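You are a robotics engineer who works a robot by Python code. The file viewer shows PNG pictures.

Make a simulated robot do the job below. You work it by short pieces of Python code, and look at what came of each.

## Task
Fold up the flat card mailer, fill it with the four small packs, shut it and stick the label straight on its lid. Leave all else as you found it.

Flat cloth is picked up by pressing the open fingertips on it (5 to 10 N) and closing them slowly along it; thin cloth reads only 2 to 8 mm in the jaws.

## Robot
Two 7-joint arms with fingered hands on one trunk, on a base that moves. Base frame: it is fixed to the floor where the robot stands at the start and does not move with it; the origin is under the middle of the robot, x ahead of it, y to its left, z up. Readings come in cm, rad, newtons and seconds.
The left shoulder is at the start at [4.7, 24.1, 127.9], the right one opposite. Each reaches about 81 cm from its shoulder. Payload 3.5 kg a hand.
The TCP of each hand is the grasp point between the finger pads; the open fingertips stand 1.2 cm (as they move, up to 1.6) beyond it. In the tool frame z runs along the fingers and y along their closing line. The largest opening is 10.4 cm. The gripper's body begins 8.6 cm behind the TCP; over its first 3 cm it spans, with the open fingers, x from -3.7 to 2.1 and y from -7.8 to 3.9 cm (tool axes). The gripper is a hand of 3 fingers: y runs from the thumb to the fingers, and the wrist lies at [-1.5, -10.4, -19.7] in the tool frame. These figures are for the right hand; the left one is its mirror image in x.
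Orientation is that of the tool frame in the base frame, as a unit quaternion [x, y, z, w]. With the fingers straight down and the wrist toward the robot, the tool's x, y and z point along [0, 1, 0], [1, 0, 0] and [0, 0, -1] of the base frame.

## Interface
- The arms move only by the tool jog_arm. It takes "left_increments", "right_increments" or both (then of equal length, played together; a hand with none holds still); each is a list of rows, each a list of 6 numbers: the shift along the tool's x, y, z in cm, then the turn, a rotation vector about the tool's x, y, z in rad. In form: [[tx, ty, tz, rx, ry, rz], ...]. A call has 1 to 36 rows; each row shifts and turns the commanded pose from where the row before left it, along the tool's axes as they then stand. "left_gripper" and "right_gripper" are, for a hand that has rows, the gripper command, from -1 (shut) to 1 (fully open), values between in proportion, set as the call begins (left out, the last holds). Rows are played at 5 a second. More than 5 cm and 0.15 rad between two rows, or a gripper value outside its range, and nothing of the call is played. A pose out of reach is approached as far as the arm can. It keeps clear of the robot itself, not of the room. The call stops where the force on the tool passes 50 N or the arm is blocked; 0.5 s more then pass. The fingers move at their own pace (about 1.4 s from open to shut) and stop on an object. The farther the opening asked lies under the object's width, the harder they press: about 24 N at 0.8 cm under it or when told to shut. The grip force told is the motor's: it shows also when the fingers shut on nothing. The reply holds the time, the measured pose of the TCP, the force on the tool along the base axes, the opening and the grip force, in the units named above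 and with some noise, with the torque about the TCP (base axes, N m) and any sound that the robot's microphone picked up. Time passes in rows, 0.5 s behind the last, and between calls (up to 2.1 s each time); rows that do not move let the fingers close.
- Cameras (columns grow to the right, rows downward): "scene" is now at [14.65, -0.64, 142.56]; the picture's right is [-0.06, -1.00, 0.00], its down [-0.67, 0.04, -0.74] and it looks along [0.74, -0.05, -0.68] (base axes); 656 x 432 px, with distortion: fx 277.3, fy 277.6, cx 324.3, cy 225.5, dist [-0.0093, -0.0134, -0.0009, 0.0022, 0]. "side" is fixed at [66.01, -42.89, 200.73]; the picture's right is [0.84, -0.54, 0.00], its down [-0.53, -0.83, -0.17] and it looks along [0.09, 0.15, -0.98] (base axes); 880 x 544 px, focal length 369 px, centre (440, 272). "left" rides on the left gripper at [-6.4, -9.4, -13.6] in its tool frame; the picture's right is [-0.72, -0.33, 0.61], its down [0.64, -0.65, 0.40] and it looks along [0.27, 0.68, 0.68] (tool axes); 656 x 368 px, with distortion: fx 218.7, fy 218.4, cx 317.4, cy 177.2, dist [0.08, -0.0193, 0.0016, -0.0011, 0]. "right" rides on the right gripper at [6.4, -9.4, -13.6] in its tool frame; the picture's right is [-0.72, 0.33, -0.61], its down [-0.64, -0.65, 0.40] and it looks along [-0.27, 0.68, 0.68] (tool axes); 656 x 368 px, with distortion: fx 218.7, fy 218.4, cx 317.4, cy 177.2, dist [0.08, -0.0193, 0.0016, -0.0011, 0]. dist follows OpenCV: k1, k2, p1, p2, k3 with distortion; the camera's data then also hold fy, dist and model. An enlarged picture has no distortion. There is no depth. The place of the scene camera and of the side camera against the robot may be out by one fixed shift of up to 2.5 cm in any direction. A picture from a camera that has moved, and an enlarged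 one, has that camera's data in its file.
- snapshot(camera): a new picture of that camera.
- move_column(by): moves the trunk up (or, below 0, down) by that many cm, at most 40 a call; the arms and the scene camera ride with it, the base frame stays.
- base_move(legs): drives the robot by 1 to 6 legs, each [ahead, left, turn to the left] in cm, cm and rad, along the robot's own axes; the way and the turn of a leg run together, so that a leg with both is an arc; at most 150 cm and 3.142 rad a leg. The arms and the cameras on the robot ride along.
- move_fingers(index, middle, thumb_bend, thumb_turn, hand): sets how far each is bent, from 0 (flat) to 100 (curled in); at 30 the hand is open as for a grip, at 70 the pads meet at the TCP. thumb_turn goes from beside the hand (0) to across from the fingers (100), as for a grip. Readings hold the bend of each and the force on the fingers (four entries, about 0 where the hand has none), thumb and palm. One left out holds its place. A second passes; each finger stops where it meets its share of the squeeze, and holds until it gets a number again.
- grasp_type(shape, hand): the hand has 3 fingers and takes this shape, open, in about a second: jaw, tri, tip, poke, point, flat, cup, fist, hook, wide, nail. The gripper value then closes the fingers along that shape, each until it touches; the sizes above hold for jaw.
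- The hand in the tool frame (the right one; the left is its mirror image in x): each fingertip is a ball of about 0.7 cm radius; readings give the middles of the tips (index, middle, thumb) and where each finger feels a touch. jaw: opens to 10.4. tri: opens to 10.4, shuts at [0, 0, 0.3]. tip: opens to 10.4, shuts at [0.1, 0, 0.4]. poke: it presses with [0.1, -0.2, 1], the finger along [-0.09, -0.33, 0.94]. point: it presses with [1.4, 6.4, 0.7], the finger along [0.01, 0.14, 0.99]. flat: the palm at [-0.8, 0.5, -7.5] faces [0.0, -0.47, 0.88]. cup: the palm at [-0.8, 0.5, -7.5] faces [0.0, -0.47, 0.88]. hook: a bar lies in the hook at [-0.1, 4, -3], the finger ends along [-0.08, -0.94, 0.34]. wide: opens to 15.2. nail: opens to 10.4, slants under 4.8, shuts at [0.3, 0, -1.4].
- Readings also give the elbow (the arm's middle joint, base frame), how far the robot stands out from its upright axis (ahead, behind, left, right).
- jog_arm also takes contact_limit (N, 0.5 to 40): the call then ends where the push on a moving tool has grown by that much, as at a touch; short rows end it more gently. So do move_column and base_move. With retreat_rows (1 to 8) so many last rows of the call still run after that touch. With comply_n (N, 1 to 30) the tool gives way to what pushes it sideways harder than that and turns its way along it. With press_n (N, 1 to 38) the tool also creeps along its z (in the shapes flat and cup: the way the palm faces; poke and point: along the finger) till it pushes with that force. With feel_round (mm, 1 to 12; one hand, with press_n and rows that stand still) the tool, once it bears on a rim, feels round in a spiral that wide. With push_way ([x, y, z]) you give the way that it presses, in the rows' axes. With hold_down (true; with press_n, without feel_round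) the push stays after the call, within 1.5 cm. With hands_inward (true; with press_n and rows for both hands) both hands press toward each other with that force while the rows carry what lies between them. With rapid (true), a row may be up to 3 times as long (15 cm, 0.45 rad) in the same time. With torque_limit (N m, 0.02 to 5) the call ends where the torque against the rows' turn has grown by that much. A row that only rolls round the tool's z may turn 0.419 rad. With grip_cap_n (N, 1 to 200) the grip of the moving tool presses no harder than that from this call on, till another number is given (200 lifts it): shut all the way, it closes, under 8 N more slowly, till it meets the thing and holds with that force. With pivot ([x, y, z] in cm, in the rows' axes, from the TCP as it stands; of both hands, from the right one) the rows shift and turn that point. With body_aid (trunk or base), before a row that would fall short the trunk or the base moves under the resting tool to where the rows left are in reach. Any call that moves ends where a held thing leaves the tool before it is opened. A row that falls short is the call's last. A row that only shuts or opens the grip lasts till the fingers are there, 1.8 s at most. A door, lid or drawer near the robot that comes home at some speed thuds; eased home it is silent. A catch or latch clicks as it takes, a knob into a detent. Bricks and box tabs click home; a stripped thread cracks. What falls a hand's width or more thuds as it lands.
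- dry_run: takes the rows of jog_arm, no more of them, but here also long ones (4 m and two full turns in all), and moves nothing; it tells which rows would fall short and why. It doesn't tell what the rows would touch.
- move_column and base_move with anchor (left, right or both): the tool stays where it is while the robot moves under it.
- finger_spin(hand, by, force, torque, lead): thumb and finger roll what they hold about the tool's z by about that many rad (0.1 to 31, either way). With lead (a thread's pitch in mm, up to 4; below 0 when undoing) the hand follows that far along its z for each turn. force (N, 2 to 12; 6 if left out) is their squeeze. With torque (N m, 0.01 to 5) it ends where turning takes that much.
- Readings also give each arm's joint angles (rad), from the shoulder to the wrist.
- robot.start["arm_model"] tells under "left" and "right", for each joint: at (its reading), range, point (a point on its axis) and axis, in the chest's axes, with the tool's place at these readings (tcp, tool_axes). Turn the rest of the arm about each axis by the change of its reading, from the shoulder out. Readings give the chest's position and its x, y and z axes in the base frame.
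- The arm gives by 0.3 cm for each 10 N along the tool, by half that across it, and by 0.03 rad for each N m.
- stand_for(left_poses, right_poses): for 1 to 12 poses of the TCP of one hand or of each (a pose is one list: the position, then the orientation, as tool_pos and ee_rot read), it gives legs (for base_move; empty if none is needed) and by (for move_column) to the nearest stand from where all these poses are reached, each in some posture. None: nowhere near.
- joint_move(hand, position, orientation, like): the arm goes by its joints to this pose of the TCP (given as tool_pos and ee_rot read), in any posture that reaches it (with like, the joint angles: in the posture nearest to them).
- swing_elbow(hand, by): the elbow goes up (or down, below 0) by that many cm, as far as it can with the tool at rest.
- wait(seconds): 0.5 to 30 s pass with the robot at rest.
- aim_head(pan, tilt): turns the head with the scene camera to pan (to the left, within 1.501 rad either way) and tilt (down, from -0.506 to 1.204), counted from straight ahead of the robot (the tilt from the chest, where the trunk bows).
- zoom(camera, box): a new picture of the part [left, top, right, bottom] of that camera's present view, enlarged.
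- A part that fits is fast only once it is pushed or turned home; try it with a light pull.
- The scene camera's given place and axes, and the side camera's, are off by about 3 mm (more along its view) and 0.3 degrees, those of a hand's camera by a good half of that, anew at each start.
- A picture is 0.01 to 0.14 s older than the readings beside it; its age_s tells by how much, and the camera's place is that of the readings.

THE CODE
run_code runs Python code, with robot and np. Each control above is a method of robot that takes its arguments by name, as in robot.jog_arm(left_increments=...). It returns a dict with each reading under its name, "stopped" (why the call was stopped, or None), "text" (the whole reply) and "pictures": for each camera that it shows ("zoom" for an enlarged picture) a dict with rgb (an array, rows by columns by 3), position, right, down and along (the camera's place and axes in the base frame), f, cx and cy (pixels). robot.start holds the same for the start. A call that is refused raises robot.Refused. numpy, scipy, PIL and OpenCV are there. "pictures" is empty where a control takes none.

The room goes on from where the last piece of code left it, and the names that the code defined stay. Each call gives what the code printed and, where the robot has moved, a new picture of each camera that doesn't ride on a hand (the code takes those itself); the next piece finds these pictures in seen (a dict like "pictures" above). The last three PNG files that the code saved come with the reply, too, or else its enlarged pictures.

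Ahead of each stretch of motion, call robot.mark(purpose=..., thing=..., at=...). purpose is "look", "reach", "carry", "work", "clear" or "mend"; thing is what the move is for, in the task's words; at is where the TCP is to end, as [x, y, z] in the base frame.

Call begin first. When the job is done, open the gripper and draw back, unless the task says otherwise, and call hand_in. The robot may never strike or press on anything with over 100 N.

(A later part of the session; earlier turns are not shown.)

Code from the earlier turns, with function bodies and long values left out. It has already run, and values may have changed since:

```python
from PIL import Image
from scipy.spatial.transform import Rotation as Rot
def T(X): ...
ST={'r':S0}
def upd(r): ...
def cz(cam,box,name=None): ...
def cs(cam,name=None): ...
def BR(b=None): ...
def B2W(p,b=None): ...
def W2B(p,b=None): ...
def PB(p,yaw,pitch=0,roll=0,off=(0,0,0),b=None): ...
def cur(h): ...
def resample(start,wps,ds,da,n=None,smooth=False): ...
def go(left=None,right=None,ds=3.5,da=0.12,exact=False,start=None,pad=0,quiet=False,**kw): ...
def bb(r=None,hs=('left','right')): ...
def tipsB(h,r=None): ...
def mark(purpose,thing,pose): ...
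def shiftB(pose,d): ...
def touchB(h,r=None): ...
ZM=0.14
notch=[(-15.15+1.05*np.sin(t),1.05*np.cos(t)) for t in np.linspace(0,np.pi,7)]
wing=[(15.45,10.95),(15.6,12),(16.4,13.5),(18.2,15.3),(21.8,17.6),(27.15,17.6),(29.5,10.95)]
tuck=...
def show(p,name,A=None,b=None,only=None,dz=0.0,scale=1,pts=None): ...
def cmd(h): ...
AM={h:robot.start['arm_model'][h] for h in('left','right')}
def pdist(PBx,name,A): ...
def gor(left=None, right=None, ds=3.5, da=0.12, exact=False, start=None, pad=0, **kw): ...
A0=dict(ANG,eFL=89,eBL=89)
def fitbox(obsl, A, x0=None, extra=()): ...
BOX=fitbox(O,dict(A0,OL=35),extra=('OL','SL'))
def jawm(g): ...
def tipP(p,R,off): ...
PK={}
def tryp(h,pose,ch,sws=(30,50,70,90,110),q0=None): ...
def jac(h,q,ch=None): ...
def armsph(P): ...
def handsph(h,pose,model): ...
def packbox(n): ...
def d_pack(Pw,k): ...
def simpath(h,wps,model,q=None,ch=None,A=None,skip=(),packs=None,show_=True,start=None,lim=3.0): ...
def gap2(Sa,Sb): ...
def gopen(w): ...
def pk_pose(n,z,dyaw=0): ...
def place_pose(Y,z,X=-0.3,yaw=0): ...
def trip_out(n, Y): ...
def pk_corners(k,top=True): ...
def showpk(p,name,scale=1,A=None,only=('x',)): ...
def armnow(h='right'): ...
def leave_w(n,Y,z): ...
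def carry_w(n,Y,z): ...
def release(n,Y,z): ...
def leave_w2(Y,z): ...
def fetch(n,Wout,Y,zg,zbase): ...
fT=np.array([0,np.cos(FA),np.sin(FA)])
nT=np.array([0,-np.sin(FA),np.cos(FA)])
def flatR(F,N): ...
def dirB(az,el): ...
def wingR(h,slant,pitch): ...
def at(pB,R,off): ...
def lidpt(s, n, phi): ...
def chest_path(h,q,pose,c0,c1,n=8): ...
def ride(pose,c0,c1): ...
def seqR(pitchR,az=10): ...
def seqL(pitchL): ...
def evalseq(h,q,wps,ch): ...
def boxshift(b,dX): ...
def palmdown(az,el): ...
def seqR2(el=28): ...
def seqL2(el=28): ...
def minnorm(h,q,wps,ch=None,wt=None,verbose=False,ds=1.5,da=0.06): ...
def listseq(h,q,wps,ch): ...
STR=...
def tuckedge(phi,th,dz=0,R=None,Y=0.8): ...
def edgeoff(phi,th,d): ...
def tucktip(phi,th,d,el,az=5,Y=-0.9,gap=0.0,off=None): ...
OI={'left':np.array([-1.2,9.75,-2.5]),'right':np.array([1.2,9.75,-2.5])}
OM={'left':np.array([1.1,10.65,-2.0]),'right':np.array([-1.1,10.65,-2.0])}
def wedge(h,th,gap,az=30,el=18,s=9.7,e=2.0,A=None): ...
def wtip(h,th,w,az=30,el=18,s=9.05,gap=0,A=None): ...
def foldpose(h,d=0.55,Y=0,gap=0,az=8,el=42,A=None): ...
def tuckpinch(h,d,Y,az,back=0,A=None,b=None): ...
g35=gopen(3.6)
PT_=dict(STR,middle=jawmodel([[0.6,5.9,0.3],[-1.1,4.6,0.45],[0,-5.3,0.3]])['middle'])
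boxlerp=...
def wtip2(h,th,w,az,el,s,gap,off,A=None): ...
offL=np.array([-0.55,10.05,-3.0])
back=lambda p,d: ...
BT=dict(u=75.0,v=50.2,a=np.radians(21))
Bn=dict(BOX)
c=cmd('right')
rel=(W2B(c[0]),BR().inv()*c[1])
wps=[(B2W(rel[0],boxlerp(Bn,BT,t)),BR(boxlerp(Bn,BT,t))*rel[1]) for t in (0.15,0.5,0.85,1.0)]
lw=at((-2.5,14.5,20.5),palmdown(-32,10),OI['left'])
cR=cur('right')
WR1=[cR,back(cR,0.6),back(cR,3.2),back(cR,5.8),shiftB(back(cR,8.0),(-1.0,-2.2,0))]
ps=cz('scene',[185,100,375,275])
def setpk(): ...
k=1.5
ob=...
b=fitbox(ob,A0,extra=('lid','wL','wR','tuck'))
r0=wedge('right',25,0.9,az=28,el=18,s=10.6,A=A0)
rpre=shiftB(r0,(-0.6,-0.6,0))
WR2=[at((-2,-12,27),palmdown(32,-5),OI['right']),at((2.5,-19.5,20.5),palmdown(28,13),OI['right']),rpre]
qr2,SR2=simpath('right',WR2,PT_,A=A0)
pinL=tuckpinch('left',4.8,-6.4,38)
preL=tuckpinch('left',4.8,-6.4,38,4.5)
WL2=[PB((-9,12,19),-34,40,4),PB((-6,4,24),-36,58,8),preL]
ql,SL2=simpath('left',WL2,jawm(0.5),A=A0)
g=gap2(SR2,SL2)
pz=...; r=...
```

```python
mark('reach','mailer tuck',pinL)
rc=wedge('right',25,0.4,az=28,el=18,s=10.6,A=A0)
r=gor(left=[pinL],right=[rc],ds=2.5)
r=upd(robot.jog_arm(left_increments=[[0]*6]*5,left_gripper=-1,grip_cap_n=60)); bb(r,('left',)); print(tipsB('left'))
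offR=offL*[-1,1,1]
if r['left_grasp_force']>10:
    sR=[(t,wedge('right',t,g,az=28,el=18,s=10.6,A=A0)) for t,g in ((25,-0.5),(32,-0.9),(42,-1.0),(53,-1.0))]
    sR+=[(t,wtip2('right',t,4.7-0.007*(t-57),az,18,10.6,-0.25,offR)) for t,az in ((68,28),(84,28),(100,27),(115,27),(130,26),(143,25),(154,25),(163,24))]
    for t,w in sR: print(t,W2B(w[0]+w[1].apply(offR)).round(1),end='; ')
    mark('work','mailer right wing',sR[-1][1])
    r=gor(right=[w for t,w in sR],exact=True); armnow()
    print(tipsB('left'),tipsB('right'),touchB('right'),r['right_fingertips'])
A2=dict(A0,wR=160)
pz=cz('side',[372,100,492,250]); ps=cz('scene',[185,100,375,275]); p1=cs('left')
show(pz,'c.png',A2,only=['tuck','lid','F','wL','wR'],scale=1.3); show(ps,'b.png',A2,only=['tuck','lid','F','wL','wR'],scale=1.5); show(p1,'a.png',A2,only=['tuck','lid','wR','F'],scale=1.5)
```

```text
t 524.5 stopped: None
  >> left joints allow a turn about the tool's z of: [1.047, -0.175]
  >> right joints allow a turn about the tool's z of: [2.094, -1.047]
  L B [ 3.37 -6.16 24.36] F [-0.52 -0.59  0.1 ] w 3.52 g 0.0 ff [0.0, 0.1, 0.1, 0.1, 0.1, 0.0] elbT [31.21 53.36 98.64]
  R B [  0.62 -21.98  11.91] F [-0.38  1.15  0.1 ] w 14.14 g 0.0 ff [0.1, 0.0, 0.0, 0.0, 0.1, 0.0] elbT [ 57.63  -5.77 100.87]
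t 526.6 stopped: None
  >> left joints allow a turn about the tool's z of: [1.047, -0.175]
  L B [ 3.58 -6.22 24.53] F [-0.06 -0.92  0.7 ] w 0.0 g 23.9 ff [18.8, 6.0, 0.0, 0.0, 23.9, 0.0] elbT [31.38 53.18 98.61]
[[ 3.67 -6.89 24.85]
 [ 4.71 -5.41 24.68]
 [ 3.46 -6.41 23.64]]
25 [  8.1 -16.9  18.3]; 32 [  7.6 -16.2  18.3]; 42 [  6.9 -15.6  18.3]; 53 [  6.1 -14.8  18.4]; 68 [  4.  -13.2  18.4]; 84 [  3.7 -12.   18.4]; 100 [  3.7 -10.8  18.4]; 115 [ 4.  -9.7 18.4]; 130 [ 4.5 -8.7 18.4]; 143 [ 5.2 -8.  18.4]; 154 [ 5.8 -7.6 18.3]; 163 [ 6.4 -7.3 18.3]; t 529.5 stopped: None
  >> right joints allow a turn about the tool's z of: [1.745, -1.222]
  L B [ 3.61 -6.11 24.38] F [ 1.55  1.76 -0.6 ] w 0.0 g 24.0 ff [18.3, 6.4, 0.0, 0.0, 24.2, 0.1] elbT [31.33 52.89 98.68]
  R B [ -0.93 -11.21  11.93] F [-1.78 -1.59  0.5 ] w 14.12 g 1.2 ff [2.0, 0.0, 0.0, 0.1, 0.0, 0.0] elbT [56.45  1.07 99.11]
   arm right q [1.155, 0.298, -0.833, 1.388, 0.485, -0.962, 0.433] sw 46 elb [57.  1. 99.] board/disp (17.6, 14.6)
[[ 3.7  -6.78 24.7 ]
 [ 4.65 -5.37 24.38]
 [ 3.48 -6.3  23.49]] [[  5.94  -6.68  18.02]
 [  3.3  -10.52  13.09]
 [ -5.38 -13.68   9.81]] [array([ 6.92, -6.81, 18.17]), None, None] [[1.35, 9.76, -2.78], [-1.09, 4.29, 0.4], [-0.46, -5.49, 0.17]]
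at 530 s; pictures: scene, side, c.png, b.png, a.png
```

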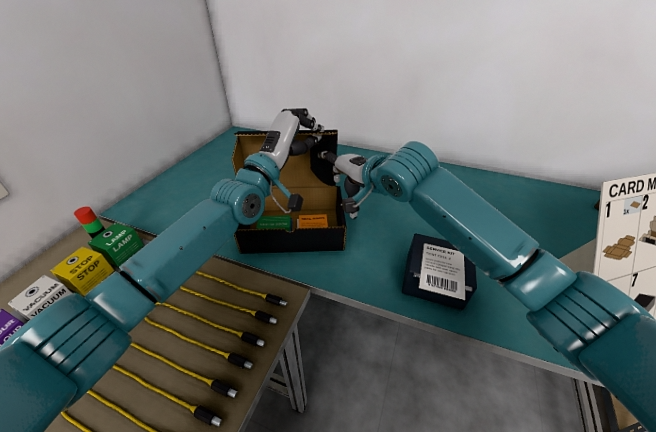

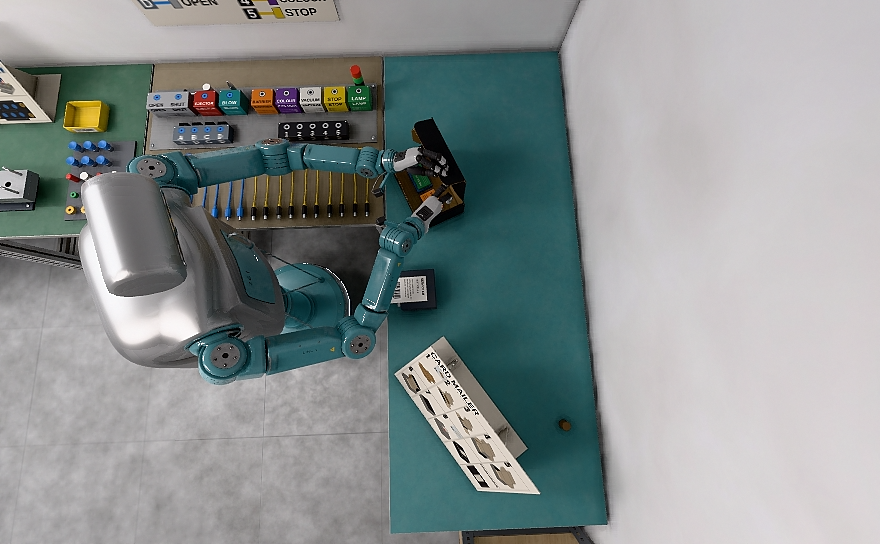

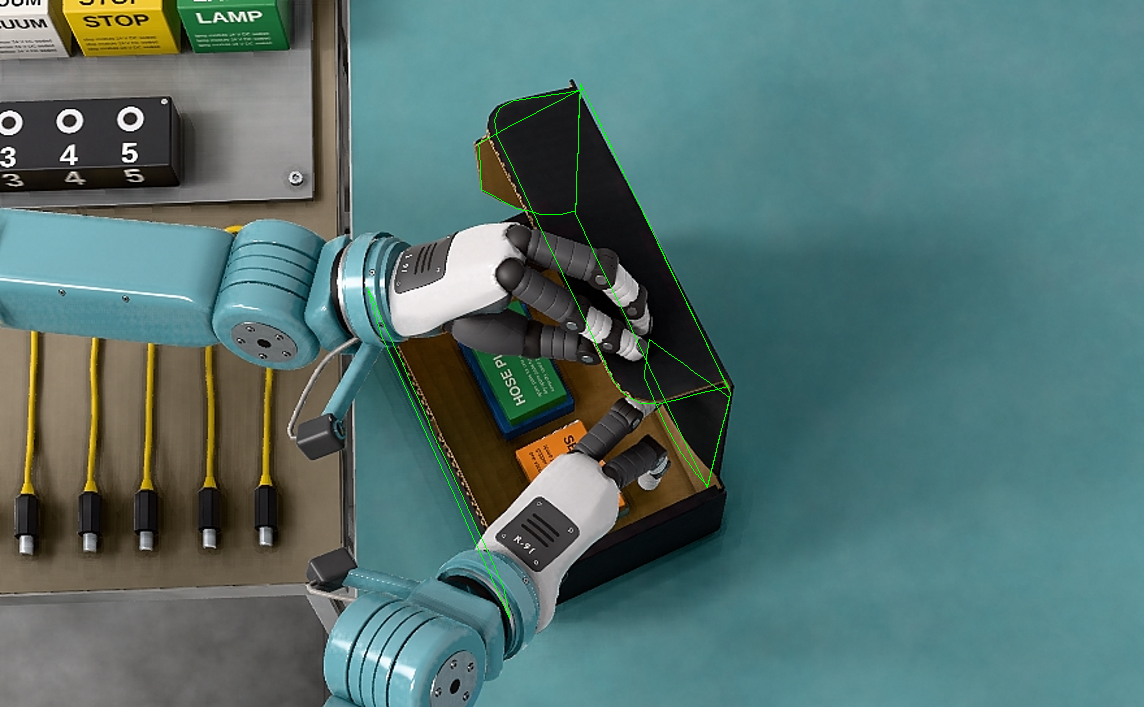

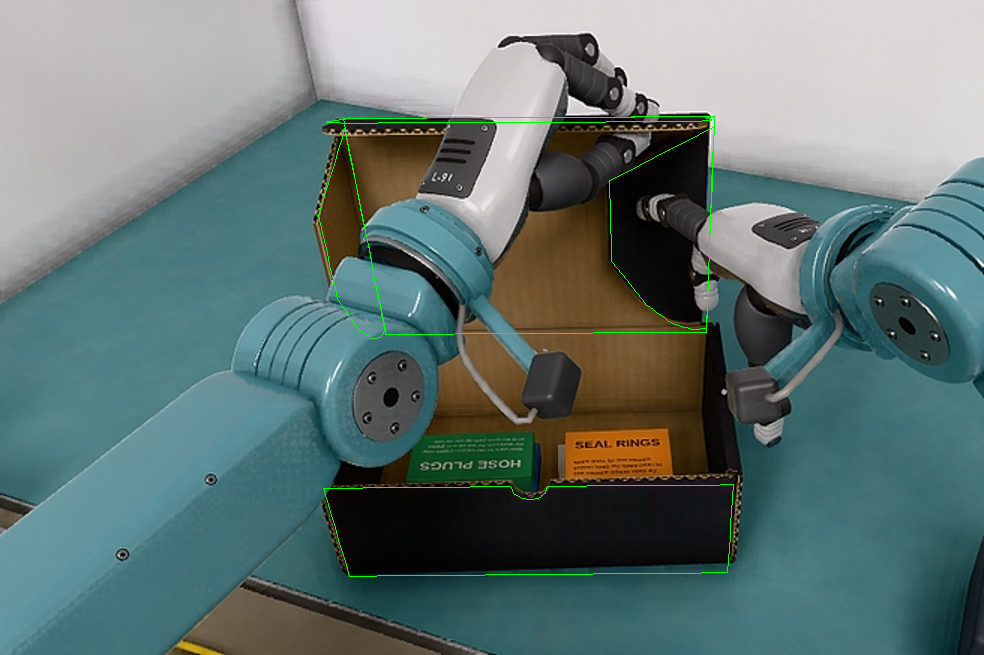

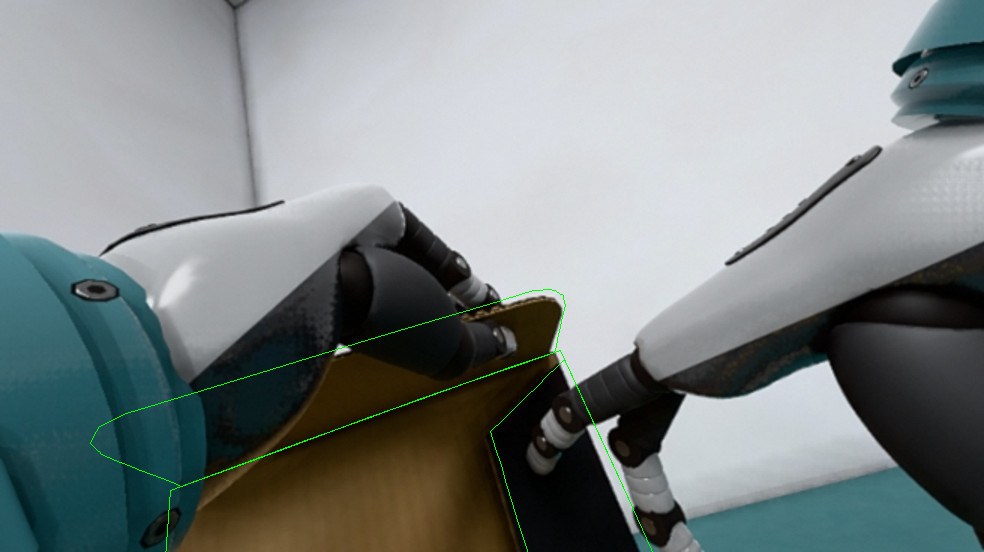

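```python
c=cmd('right')
def rd(tag):
    r=ST['r']; t=touchB('right'); print(tag,'t',r['time_s'],'ff',r['right_finger forces'][0],'tip',tipsB('right')[0],'touch',t[0] if len(t) else None)
r=go(right=[shiftB(c,(0.45,0,0)),shiftB(c,(0.85,0,0))],exact=True,quiet=True); rd('max')
p1=cs('left'); show(p1,'a.png',dict(A0,wR=168),only=['tuck','lid','wR','F'],scale=1.5)
offR2=np.array([1.2,9.8,-2.7])
W_=lambda t,az: wtip2('right',t,4.7-0.004*(t-57),az,18,10.3,0,offR2)
r=go(right=[W_(160,24),W_(152,25)],exact=True,quiet=True); rd('152')
r=go(right=[W_(140,25),W_(128,26),W_(118,27)],exact=True,quiet=True); rd('118')
r=go(right=[W_(106,27),W_(95,28),W_(84,28),W_(73,28),W_(63,28)],exact=True); rd('63')
A2=dict(A0,wR=87)
pz=cz('side',[372,100,492,250]); ps=cz('scene',[185,100,375,275])
show(pz,'c.png',A2,only=['tuck','lid','F','wL','wR'],scale=1.5); show(ps,'b.png',A2,only=['tuck','lid','F','wL','wR'],scale=1.5)
```

```text
max t 530.5 ff 2.1 tip [ 6.88 -7.42 17.14] touch [ 7.79 -7.51 17.24]
152 t 531.5 ff 0.9 tip [ 5.24 -8.51 16.94] touch [ 5.88 -7.94 17.02]
118 t 532.6 ff 0.4 tip [  3.75 -10.36  17.38] touch None
t 534.0 stopped: None
  >> right joints allow a turn about the tool's z of: [2.269, -1.396]
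  L B [ 3.57 -6.14 24.39] F [0.68 0.81 0.2 ] w 0.0 g 23.9 ff [18.5, 6.3, 0.0, 0.0, 24.5, 0.0] elbT [31.33 52.89 98.68]
  R B [ -2.38 -18.67  12.2 ] F [-0.24  0.27 -0.7 ] w 13.93 g 0.1 ff [0.0, 0.1, 0.0, 0.0, 0.0, 0.0] elbT [57.15 -5.62 99.44]
63 t 534.0 ff 0.0 tip [  4.27 -13.9   17.82] touch None
at 534 s; pictures: scene, side, a.png, c.png, b.png
```

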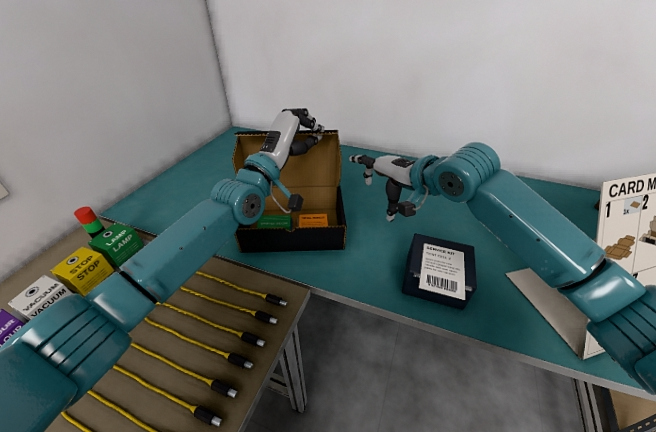

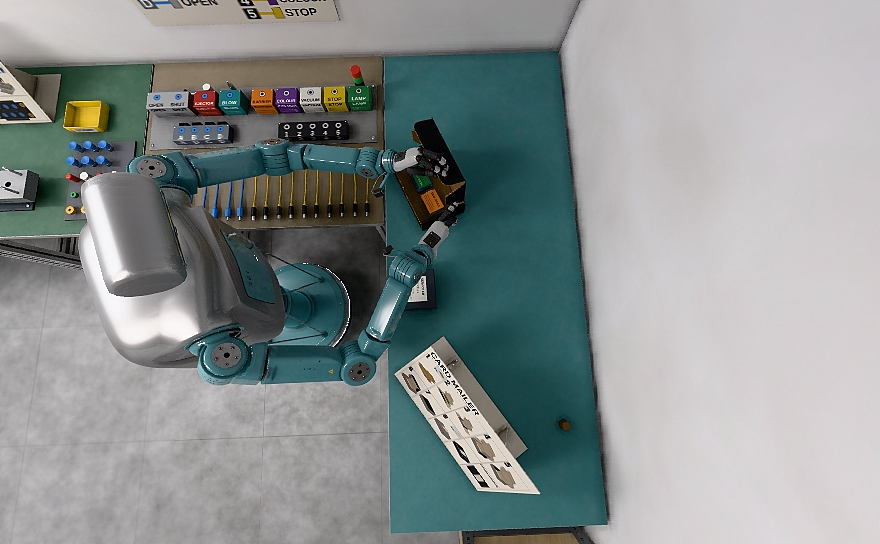

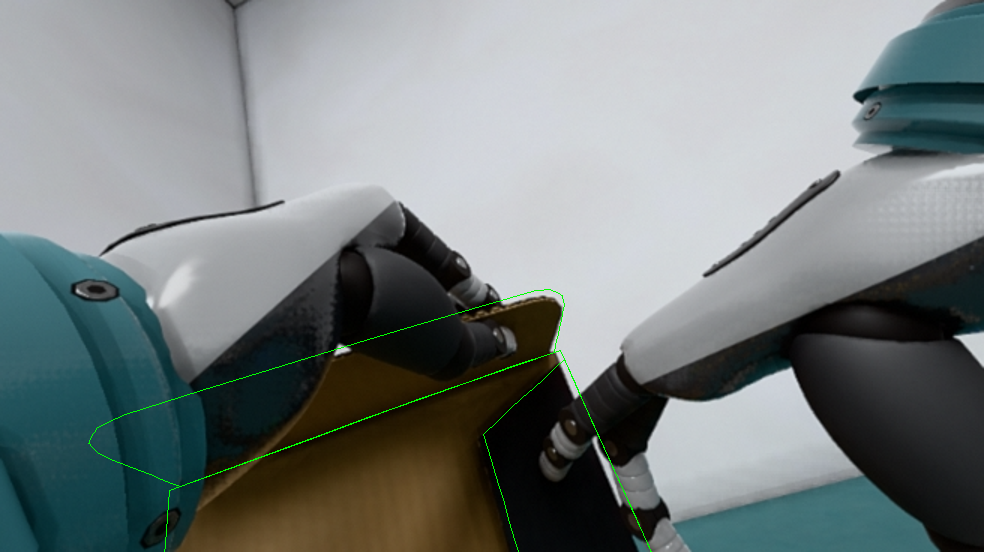

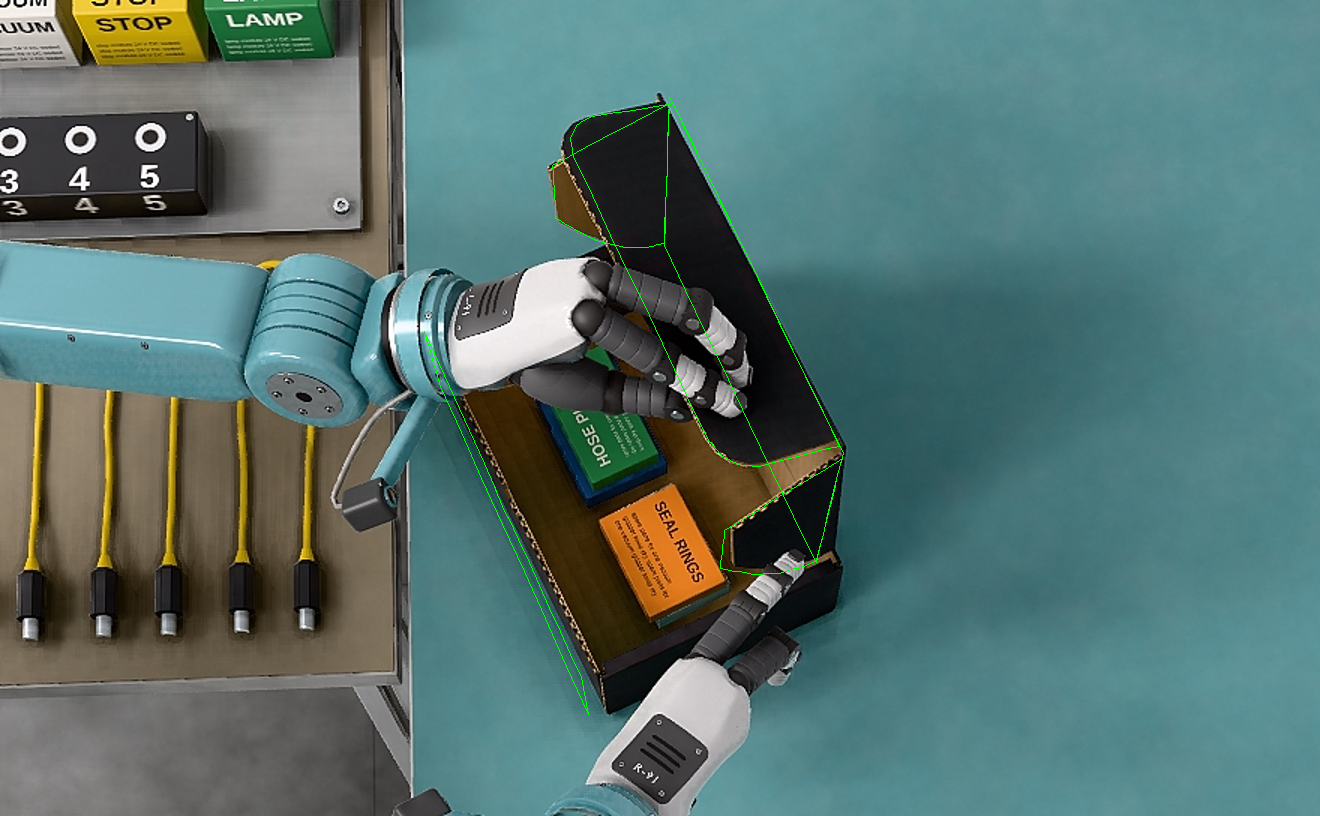

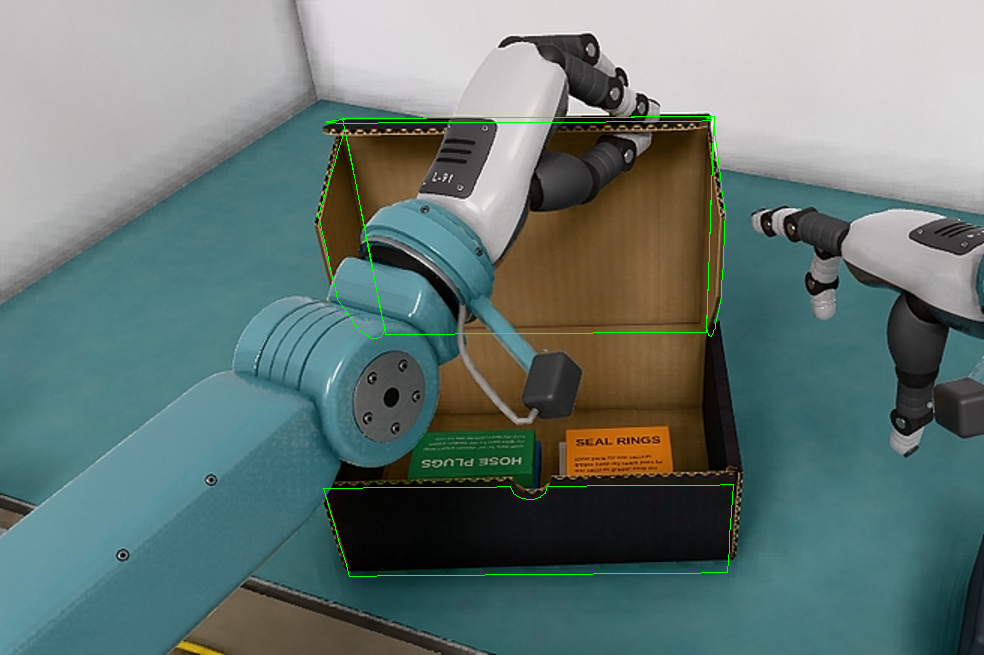

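```python
import inspect
print(wing, tuck, notch, ZM)
bb()
```

```text
[(15.45, 10.95), (15.6, 12), (16.4, 13.5), (18.2, 15.3), (21.8, 17.6), (27.15, 17.6), (29.5, 10.95)] [(30.1, 10.5), (35, 10.5), (36.0, 10.2), (36.75, 9.45), (37.05, 8.4), (37.05, -8.4), (36.75, -9.45), (36.0, -10.2), (35, -10.5), (30.1, -10.5)] [(np.float64(-15.15), np.float64(1.05)), (np.float64(-14.625), np.float64(0.9093266739736606)), (np.float64(-14.24067332602634), np.float64(0.5250000000000001)), (np.float64(-14.1), np.float64(6.429395695523605e-17)), (np.float64(-14.24067332602634), np.float64(-0.5249999999999998)), (np.float64(-14.625), np.float64(-0.9093266739736604)), (np.float64(-15.15), np.float64(-1.05))] 0.14
t 534.0 stopped: None
  >> right joints allow a turn about the tool's z of: [2.269, -1.396]
  L B [ 3.57 -6.14 24.39] F [0.68 0.81 0.2 ] w 0.0 g 23.9 ff [18.5, 6.3, 0.0, 0.0, 24.5, 0.0] elbT [31.33 52.89 98.68]
  R B [ -2.38 -18.67  12.2 ] F [-0.24  0.27 -0.7 ] w 13.93 g 0.1 ff [0.0, 0.1, 0.0, 0.0, 0.0, 0.0] elbT [57.15 -5.62 99.44]
at 534 s; pictures: none, as the robot has not moved
```

```python
A0['wR']=86
Z1=cz('side',[372,92,480,232]); Z2=cz('scene',[185,100,375,275])
show(Z1,'a.png',A0,only=['F','lid','tuck','wL','wR','SL','SR']); show(Z2,'b.png',A0,only=['F','lid','tuck','wL','wR','SL','SR'])
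Image.fromarray(np.asarray(Z2['rgb']).astype(np.uint8)).save('c.png')
print(Z1['rgb'].shape,Z2['rgb'].shape)
```

```text
(544, 880, 3) (437, 656, 3)
at 534 s; pictures: a.png, b.png, c.png
```

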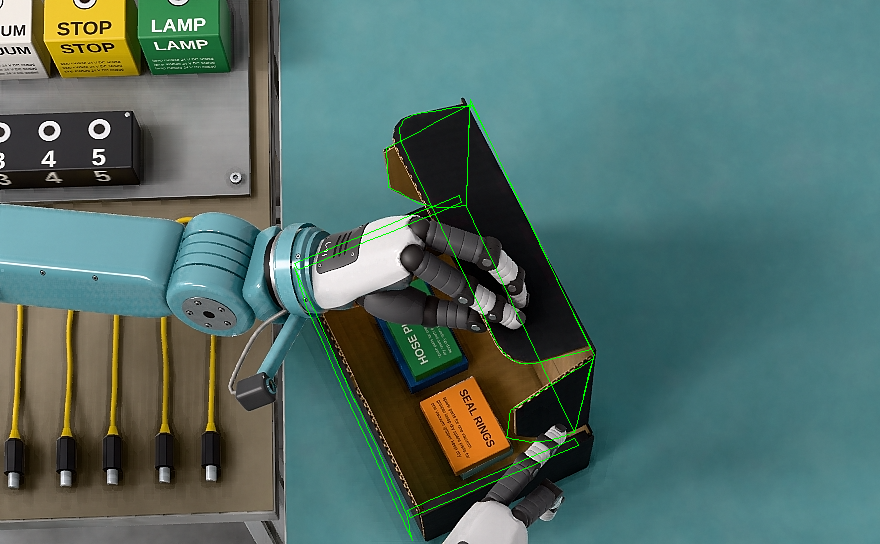

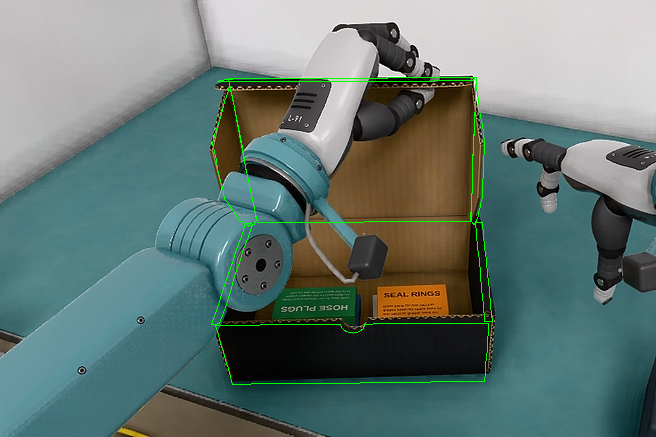

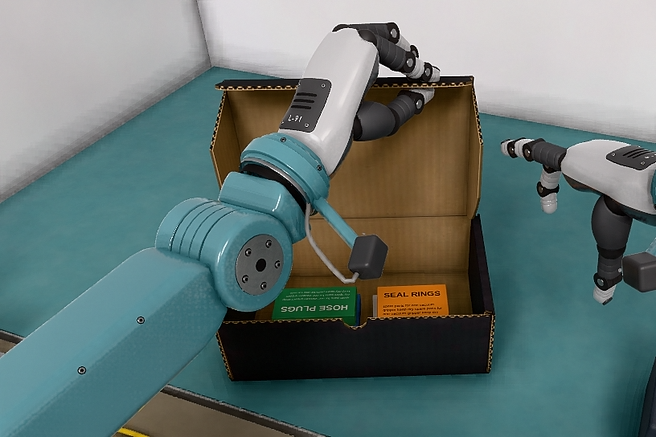

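```python
Z1=cz('side',[395,110,475,240]); Z2=cz('scene',[215,125,345,260])
def sv(p,n,s): 
    I=Image.fromarray(np.asarray(p['rgb']).astype(np.uint8)); I.resize((int(I.width*s),int(I.height*s)),Image.BICUBIC).save(n)
sv(Z1,'a.png',2); sv(Z2,'b.png',2); print(Z1['rgb'].shape,Z2['rgb'].shape)
```

```text
(544, 880, 3) (437, 656, 3)
at 534 s; pictures: a.png, b.png
```

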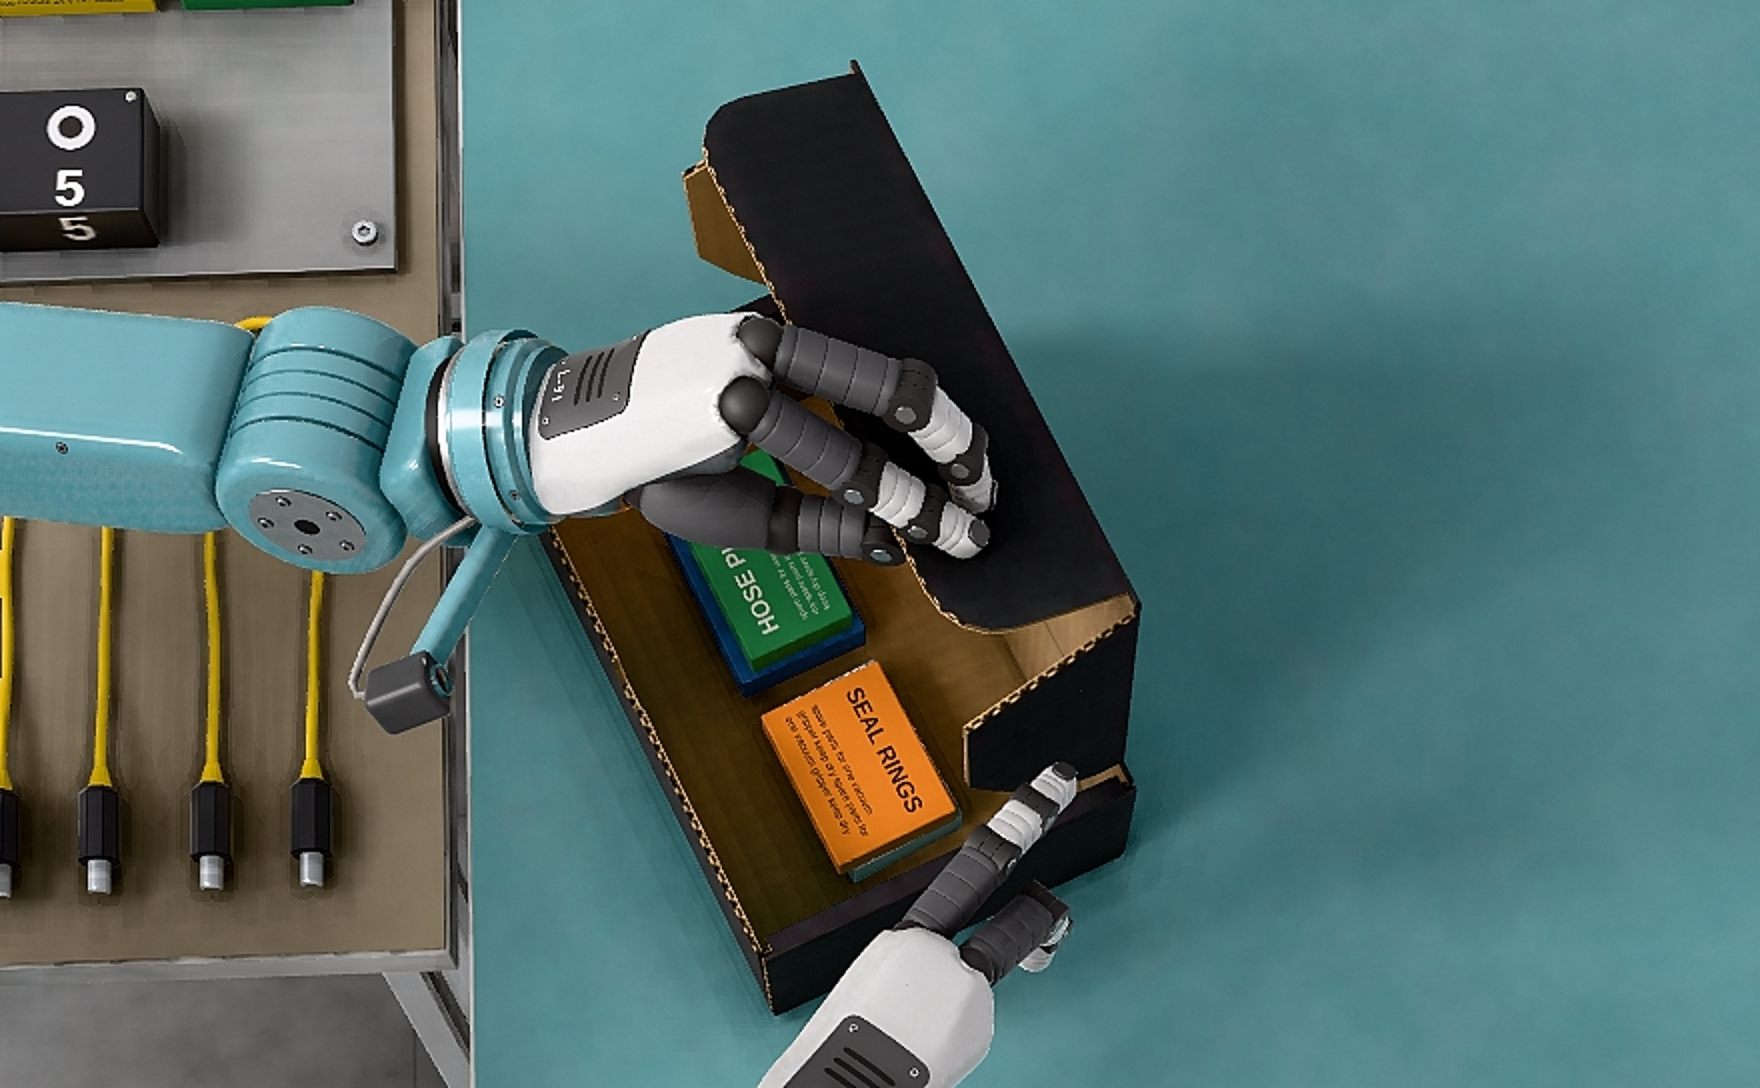

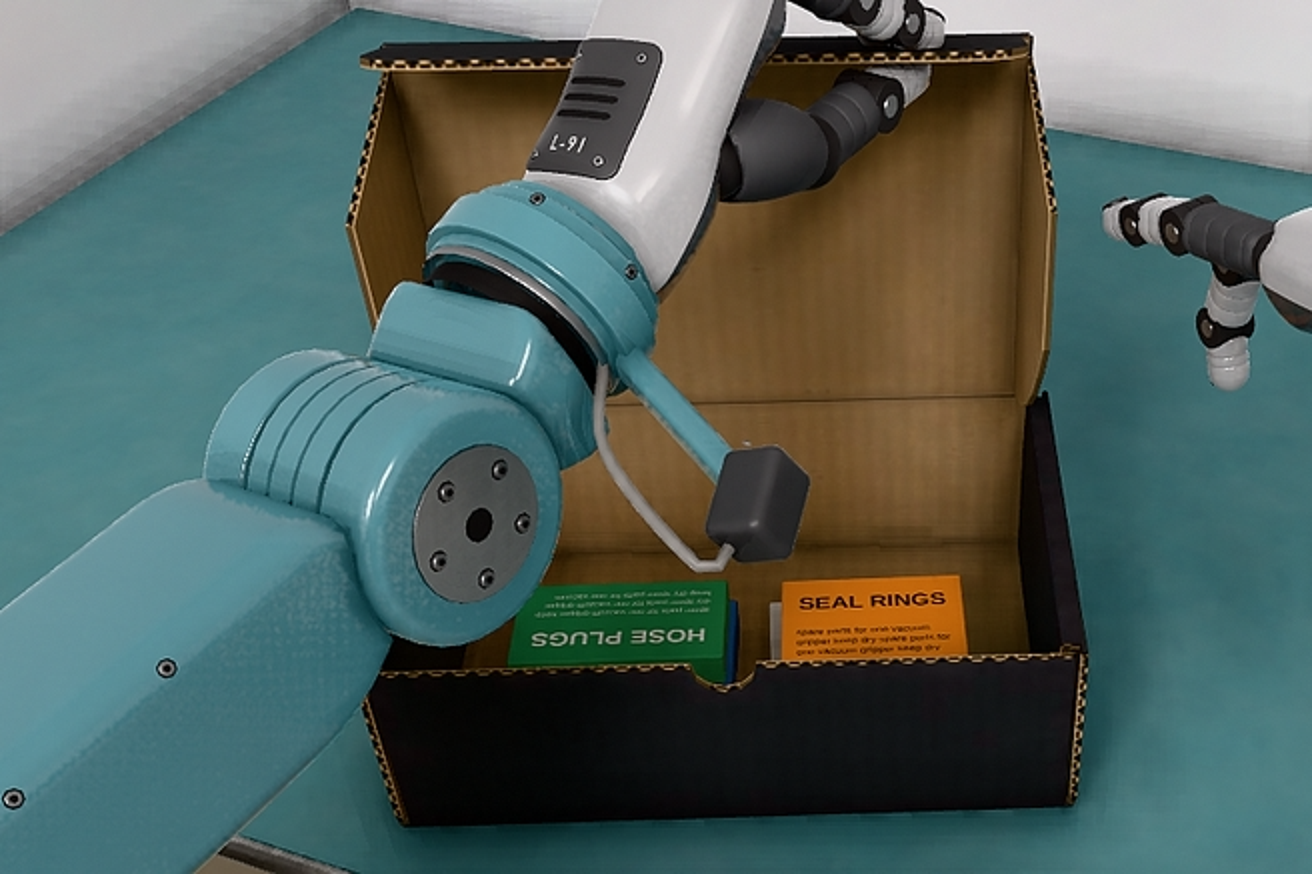

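```python
o1=[('F',-15.15,-11.75,757,945),('OR',-7.8,-12.1,776,1013),('OR',7.8,-12.1,1128,856),('OR',7.8,-19.6,1135,788),('lid',30.1,10.95,855,62),('lid',30.1,-10.95,1137,603),('wR',27.15,-17.6,966,729),('wR',21.8,-17.6,967,783),('wL',27.15,17.6,686,175),('F',-14.1,0,631,694)]
o2=[('OR',-7.8,-19.6,1086,655),('OL',-7.8,12.1,402,824),('OR',-7.8,-12.1,1072,804),('lid',30.1,-10.95,1029,36),('lid',15.15,-10.95,1022,397),('F',-14.1,0,723,688),('wL',27.15,17.6,349,223),('wR',27.15,-17.6,1054,210)]
obs=[(Z1,n,x,y,px/2,py/2) for n,x,y,px,py in o1]+[(Z2,n,x,y,px/2,py/2) for n,x,y,px,py in o2]
b=fitbox(obs,A0,extra=('lid','wL','wR','F','B'))
fitbox(obs[:10],A0,extra=('lid','wL','wR')); fitbox(obs[10:],A0,extra=('lid','wL','wR'))
print(OI,OM,fT,nT); print(STR); print(PT_)
```

```text
res 0.2 u,v,a,roll [75.57 50.13] [25.24 -0.25] {'lid': np.float64(0.1), 'wL': np.float64(85.8), 'wR': np.float64(86.3), 'F': np.float64(87.8), 'B': np.float64(90.9)}
res 0.2 u,v,a,roll [75.48 50.08] [25.32 -0.51] {'lid': np.float64(1.1), 'wL': np.float64(86.1), 'wR': np.float64(85.7)}
res 0.14 u,v,a,roll [75.53 50.06] [24.94 -0.32] {'lid': np.float64(1.0), 'wL': np.float64(85.1), 'wR': np.float64(86.5)}
{'left': array([-1.2 ,  9.75, -2.5 ]), 'right': array([ 1.2 ,  9.75, -2.5 ])} {'left': array([ 1.1 , 10.65, -2.  ]), 'right': array([-1.1 , 10.65, -2.  ])} [0.   0.78 0.63] [ 0.   -0.63  0.78]
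{'index': array([[ 1.14,  9.5 , -2.18,  0.72],
       [ 1.13,  8.85, -2.89,  0.79],
       [ 1.12,  8.2 , -3.59,  0.86],
       [ 1.11,  7.55, -4.29,  0.93],
       [ 1.1 ,  6.9 , -5.  ,  1.  ],
       [ 1.08,  5.98, -5.67,  1.04],
       [ 1.05,  5.05, -6.35,  1.07],
       [ 1.02,  4.12, -7.03,  1.11],
       [ 1.  ,  3.2 , -7.7 ,  1.15]]), 'middle': array([[-1.12, 10.65, -1.98,  0.72],
       [-1.12,  9.89, -2.71,  0.79],
       [-1.11,  9.12, -3.44,  0.86],
       [-1.1 ,  8.36, -4.17,  0.93],
       [-1.1 ,  7.6 , -4.9 ,  1.  ],
       [-1.08,  6.5 , -5.6 ,  1.04],
       [-1.05,  5.4 , -6.3 ,  1.07],
       [-1.02,  4.3 , -7.  ,  1.11],
       [-1.  ,  3.2 , -7.7 ,  1.15]]), 'thumb': array([[-0.2 , -5.5 ,  0.3 ,  0.75],
       [-0.11, -5.5 , -0.88,  0.85],
       [-0.02, -5.51, -2.06,  0.95],
       [ 0.07, -5.51, -3.24,  1.05],
       [ 0.16, -5.51, -4.42,  1.15],
       [ 0.27, -4.68, -5.56,  1.24],
       [ 0.38, -3.86, -6.71,  1.32],
       [ 0.49, -3.03, -7.85,  1.41],
       [ 0.6 , -2.2 , -9.  ,  1.5 ]]), 'body': array([[  0.  ,   0.9 ,  -9.  ,   2.3 ],
       [ -0.12,  -0.32,  -9.95,   2.4 ],
       [ -0.25,  -1.55, -10.9 ,   2.5 ],
       [ -0.38,  -2.77, -11.85,   2.6 ],
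       [ -0.5 ,  -4.  , -12.8 ,   2.7 ],
       [ -0.62,  -4.58, -13.23,   2.93],
       [ -0.75,  -5.15, -13.65,   3.15],
       [ -0.88,  -5.72, -14.07,   3.38],
       [ -1.  ,  -6.3 , -14.5 ,   3.6 ],
       [ -1.12,  -7.32, -15.8 ,   3.9 ],
       [ -1.25,  -8.35, -17.1 ,   4.2 ],
       [ -1.38,  -9.38, -18.4 ,   4.5 ],
       [ -1.5 , -10.4 , -19.7 ,   4.8 ],
       [  3.  ,  -8.  , -15.  ,   1.3 ],
       [  4.7 ,  -8.9 , -14.6 ,   1.75],
       [  6.4 ,  -9.8 , -14.2 ,   2.2 ]])}
{'index': array([[ 1.14,  9.5 , -2.18,  0.72],
       [ 1.13,  8.85, -2.89,  0.79],
       [ 1.12,  8.2 , -3.59,  0.86],
       [ 1.11,  7.55, -4.29,  0.93],
       [ 1.1 ,  6.9 , -5.  ,  1.  ],
       [ 1.08,  5.98, -5.67,  1.04],
       [ 1.05,  5.05, -6.35,  1.07],
       [ 1.02,  4.12, -7.03,  1.11],
       [ 1.  ,  3.2 , -7.7 ,  1.15]]), 'middle': array([[-1.1 ,  4.6 ,  0.45,  0.72],
       [-1.09,  5.06, -0.64,  0.79],
       [-1.08,  5.51, -1.72,  0.86],
       [-1.06,  5.97, -2.81,  0.93],
       [-1.05,  6.43, -3.89,  1.  ],
       [-1.04,  5.62, -4.84,  1.04],
       [-1.03,  4.81, -5.8 ,  1.07],
       [-1.01,  4.01, -6.75,  1.11],
       [-1.  ,  3.2 , -7.7 ,  1.15]]), 'thumb': array([[-0.2 , -5.5 ,  0.3 ,  0.75],
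       [-0.11, -5.5 , -0.88,  0.85],
       [-0.02, -5.51, -2.06,  0.95],
       [ 0.07, -5.51, -3.24,  1.05],
       [ 0.16, -5.51, -4.42,  1.15],
       [ 0.27, -4.68, -5.56,  1.24],
       [ 0.38, -3.86, -6.71,  1.32],
       [ 0.49, -3.03, -7.85,  1.41],
       [ 0.6 , -2.2 , -9.  ,  1.5 ]]), 'body': array([[  0.  ,   0.9 ,  -9.  ,   2.3 ],
       [ -0.12,  -0.32,  -9.95,   2.4 ],
       [ -0.25,  -1.55, -10.9 ,   2.5 ],
       [ -0.38,  -2.77, -11.85,   2.6 ],
       [ -0.5 ,  -4.  , -12.8 ,   2.7 ],
       [ -0.62,  -4.58, -13.23,   2.93],
       [ -0.75,  -5.15, -13.65,   3.15],
       [ -0.88,  -5.72, -14.07,   3.38],
       [ -1.  ,  -6.3 , -14.5 ,   3.6 ],
       [ -1.12,  -7.32, -15.8 ,   3.9 ],
       [ -1.25,  -8.35, -17.1 ,   4.2 ],
       [ -1.38,  -9.38, -18.4 ,   4.5 ],
       [ -1.5 , -10.4 , -19.7 ,   4.8 ],
       [  3.  ,  -8.  , -15.  ,   1.3 ],
       [  4.7 ,  -8.9 , -14.6 ,   1.75],
       [  6.4 ,  -9.8 , -14.2 ,   2.2 ]])}
at 534 s; pictures: none, as the robot has not moved
```

```python
BOX.update(u=75.55,v=50.10,a=np.radians(25.2)); A0.update(lid=0.6,wL=86,wR=86,F=88.5,tuck=71); setpk()
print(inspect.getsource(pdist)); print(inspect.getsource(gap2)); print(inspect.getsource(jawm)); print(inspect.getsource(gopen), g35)
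def dens(S,k=4): return np.vstack([np.linspace(a,b,k,endpoint=False) for a,b in zip(S[:-1],S[1:])]+[S[-1:]])
FING={k:dens(STR[k]) for k in('index','middle')}
def lidpose(phi,az,el,Y=1.0,o=2.8,gap=0.0,h='left',dx=0):
    A=dict(A0,lid=phi); R=palmdown(az,el); F=dirB(az,el); fx,fz=lidpt(14.95,0,phi)
    N=BR().inv().apply(R.apply(nT))
    tip=np.array([fx+dx,Y,fz])+o*F-2.5*N
    for _ in range(12):
        pose=at(tip,R,OI[h]); H,_n=handsph(h,pose,FING); d,_=pdist(W2B(H[:,:3]),'lid',A); d=(d-H[:,3]).min()
        tip=tip+N*(d-0.05)*0.9
    return at(tip-N*(gap-0.05),R,OI[h])
for phi,el in((0,20),(15,21),(30,24),(45,28),(58,31),(70,33),(90,35)):
    p=lidpose(phi,-17,el); print(phi,el,'tcp',W2B(p[0]).round(1),'index',W2B(p[0]+p[1].apply(OI['left'])).round(1),'mid',W2B(p[0]+p[1].apply(OM['left'])).round(1),'thumb',W2B(p[0]+p[1].apply([0.2,-5.5,0.3])).round(1),'fold',lidpt(14.95,0,phi).round(1))
print(W2B(cur('left')[0]),tipsB('left'),tipsB('right'))
```

```text
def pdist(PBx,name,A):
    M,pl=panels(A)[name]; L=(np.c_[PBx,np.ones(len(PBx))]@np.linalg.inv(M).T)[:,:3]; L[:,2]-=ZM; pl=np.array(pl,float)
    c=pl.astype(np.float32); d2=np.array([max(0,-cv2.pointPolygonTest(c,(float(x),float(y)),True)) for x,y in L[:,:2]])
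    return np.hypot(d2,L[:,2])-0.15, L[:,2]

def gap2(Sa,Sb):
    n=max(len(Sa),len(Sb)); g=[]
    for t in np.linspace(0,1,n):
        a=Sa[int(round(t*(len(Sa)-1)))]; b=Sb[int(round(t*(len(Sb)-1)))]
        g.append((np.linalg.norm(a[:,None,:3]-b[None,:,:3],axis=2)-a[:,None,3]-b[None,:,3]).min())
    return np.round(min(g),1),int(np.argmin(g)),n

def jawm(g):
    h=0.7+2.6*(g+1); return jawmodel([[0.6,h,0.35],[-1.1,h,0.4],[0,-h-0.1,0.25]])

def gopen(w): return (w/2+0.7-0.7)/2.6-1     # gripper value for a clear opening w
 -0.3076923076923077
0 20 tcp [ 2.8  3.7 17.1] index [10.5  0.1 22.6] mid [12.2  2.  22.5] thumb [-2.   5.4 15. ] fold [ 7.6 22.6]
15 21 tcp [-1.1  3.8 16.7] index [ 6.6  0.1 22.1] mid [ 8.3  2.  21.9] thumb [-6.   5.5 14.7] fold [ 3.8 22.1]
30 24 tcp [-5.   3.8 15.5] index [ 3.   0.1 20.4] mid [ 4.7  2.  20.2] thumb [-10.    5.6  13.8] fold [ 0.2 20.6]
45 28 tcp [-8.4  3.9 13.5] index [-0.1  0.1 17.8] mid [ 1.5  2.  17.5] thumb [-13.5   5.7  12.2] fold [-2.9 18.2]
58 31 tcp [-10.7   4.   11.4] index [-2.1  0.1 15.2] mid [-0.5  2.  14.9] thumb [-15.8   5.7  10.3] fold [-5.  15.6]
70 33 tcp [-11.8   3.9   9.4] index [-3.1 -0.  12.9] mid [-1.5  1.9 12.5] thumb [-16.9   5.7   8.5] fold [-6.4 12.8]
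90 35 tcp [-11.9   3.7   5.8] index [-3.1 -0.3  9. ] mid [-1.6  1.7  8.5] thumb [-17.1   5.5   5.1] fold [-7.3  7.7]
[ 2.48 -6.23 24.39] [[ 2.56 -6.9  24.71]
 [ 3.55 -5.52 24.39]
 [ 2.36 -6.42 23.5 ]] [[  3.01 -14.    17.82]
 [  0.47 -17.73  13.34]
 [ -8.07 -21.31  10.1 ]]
at 534 s; pictures: none, as the robot has not moved
```

```python
AZL=-17
LP=lambda phi,gap,el=None,o=2.8: lidpose(phi,AZL,np.interp(phi,[0,30,58,70,90],[23,25,30,32,35]) if el is None else el,Y=0.8,o=o,gap=gap)
c=cmd('left'); pre=LP(0.6,2.5)
from scipy.spatial.transform import Slerp
def lerp(a,b,t): return (a[0]+t*(b[0]-a[0]),a[1]*Rot.from_rotvec(t*(a[1].inv()*b[1]).as_rotvec()))
L1=[pre,LP(0.6,0.0)]
qL,SL=simpath('left',L1,STR,A=A0,lim=3)
q=qL
for ph in (10,20,30,40,50,58,70,80,90):
    q,_=simpath('left',[LP(ph,-0.5)],STR,q=q,A=dict(A0,lid=ph,tuck=71 if ph<60 else 180-ph-5),skip=('lid',),lim=2,show_=ph in(30,58,90))
RT=lambda p,az=25,el=28: at(np.array(p,float),palmdown(az,el),OI['right'])
R1=[RT((-9,-15,16.5),27,23)]; R2=[RT((-13,-10,15.3),26,26),RT((-12.3,-3.2,14.3))]
qR,SR=simpath('right',R1,PT_,A=A0); print(gap2(SL,SR))
qR2,SR2=simpath('right',R2,PT_,q=qR,A=dict(A0,lid=58))
_,SL2=simpath('left',[LP(p_,-0.5) for p_ in (15,30,45,58)],STR,q=qL,show_=False); print(gap2(SL2,SR2))
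qR3,SR3=simpath('right',[RT((-9.3,-2.5,13)),RT((-7,-2.5,11.2)),RT((-7.6,-2.5,9.5))],PT_,q=qR2,A=dict(A0,lid=66,tuck=107)); print(gap2([SL2[-1]],SR3))
print(np.array(AM['left']['range']).T)
```

```text
left 19 pts; end q [ 1.29  0.02 -0.43  1.03  0.37 -1.13  0.08] sw 22 elb [ 35.  51. 103.] board 55.8
     lid:0.0@18(index3) tuck:-0.9@18(body0)
left 2 pts; end q [ 1.05  0.1  -0.46  1.5   0.32 -1.36  0.2 ] sw 23 elb [31. 52. 97.] board 57.3
     tuck:-0.5@1(index3)
left 2 pts; end q [ 0.9   0.15 -0.49  1.7   0.31 -1.47  0.26] sw 24 elb [27. 51. 93.] board 56.8
     tuck:-0.3@1(index3)
left 2 pts; end q [ 0.84  0.15 -0.52  1.64  0.29 -1.43  0.27] sw 25 elb [26. 51. 92.] board 56.0
     tuck:2.0@1(index3)
right 9 pts; end q [ 0.9   0.75 -0.73  2.06  0.66 -1.15  0.51] sw 57 elb [ 55. -14.  98.] board 14.2
     wR:1.8@0(index0) disp:1.6@8(thumb0)
(np.float64(7.2), 0, 19)
right 10 pts; end q [ 0.99  0.4  -0.94  2.04  0.4  -1.46  0.73] sw 49 elb [55. -3. 96.] board 16.4
     tuck:2.5@9(index0) disp:1.4@1(thumb0)
(np.float64(6.2), 10, 11)
right 6 pts; end q [ 0.98  0.36 -0.98  1.79  0.37 -1.24  0.67] sw 49 elb [54. -2. 95.] board 17.0
     F:0.6@5(index0) lid:2.1@3(index0) tuck:0.0@4(index0)
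(np.float64(5.0), 3, 6)
[[-1.15 -0.4  -2.57  0.03 -2.86 -2.01 -3.  ]
 [ 2.97  2.57  2.57  2.51  2.86  2.01  3.  ]]
at 534 s; pictures: scene, side
```

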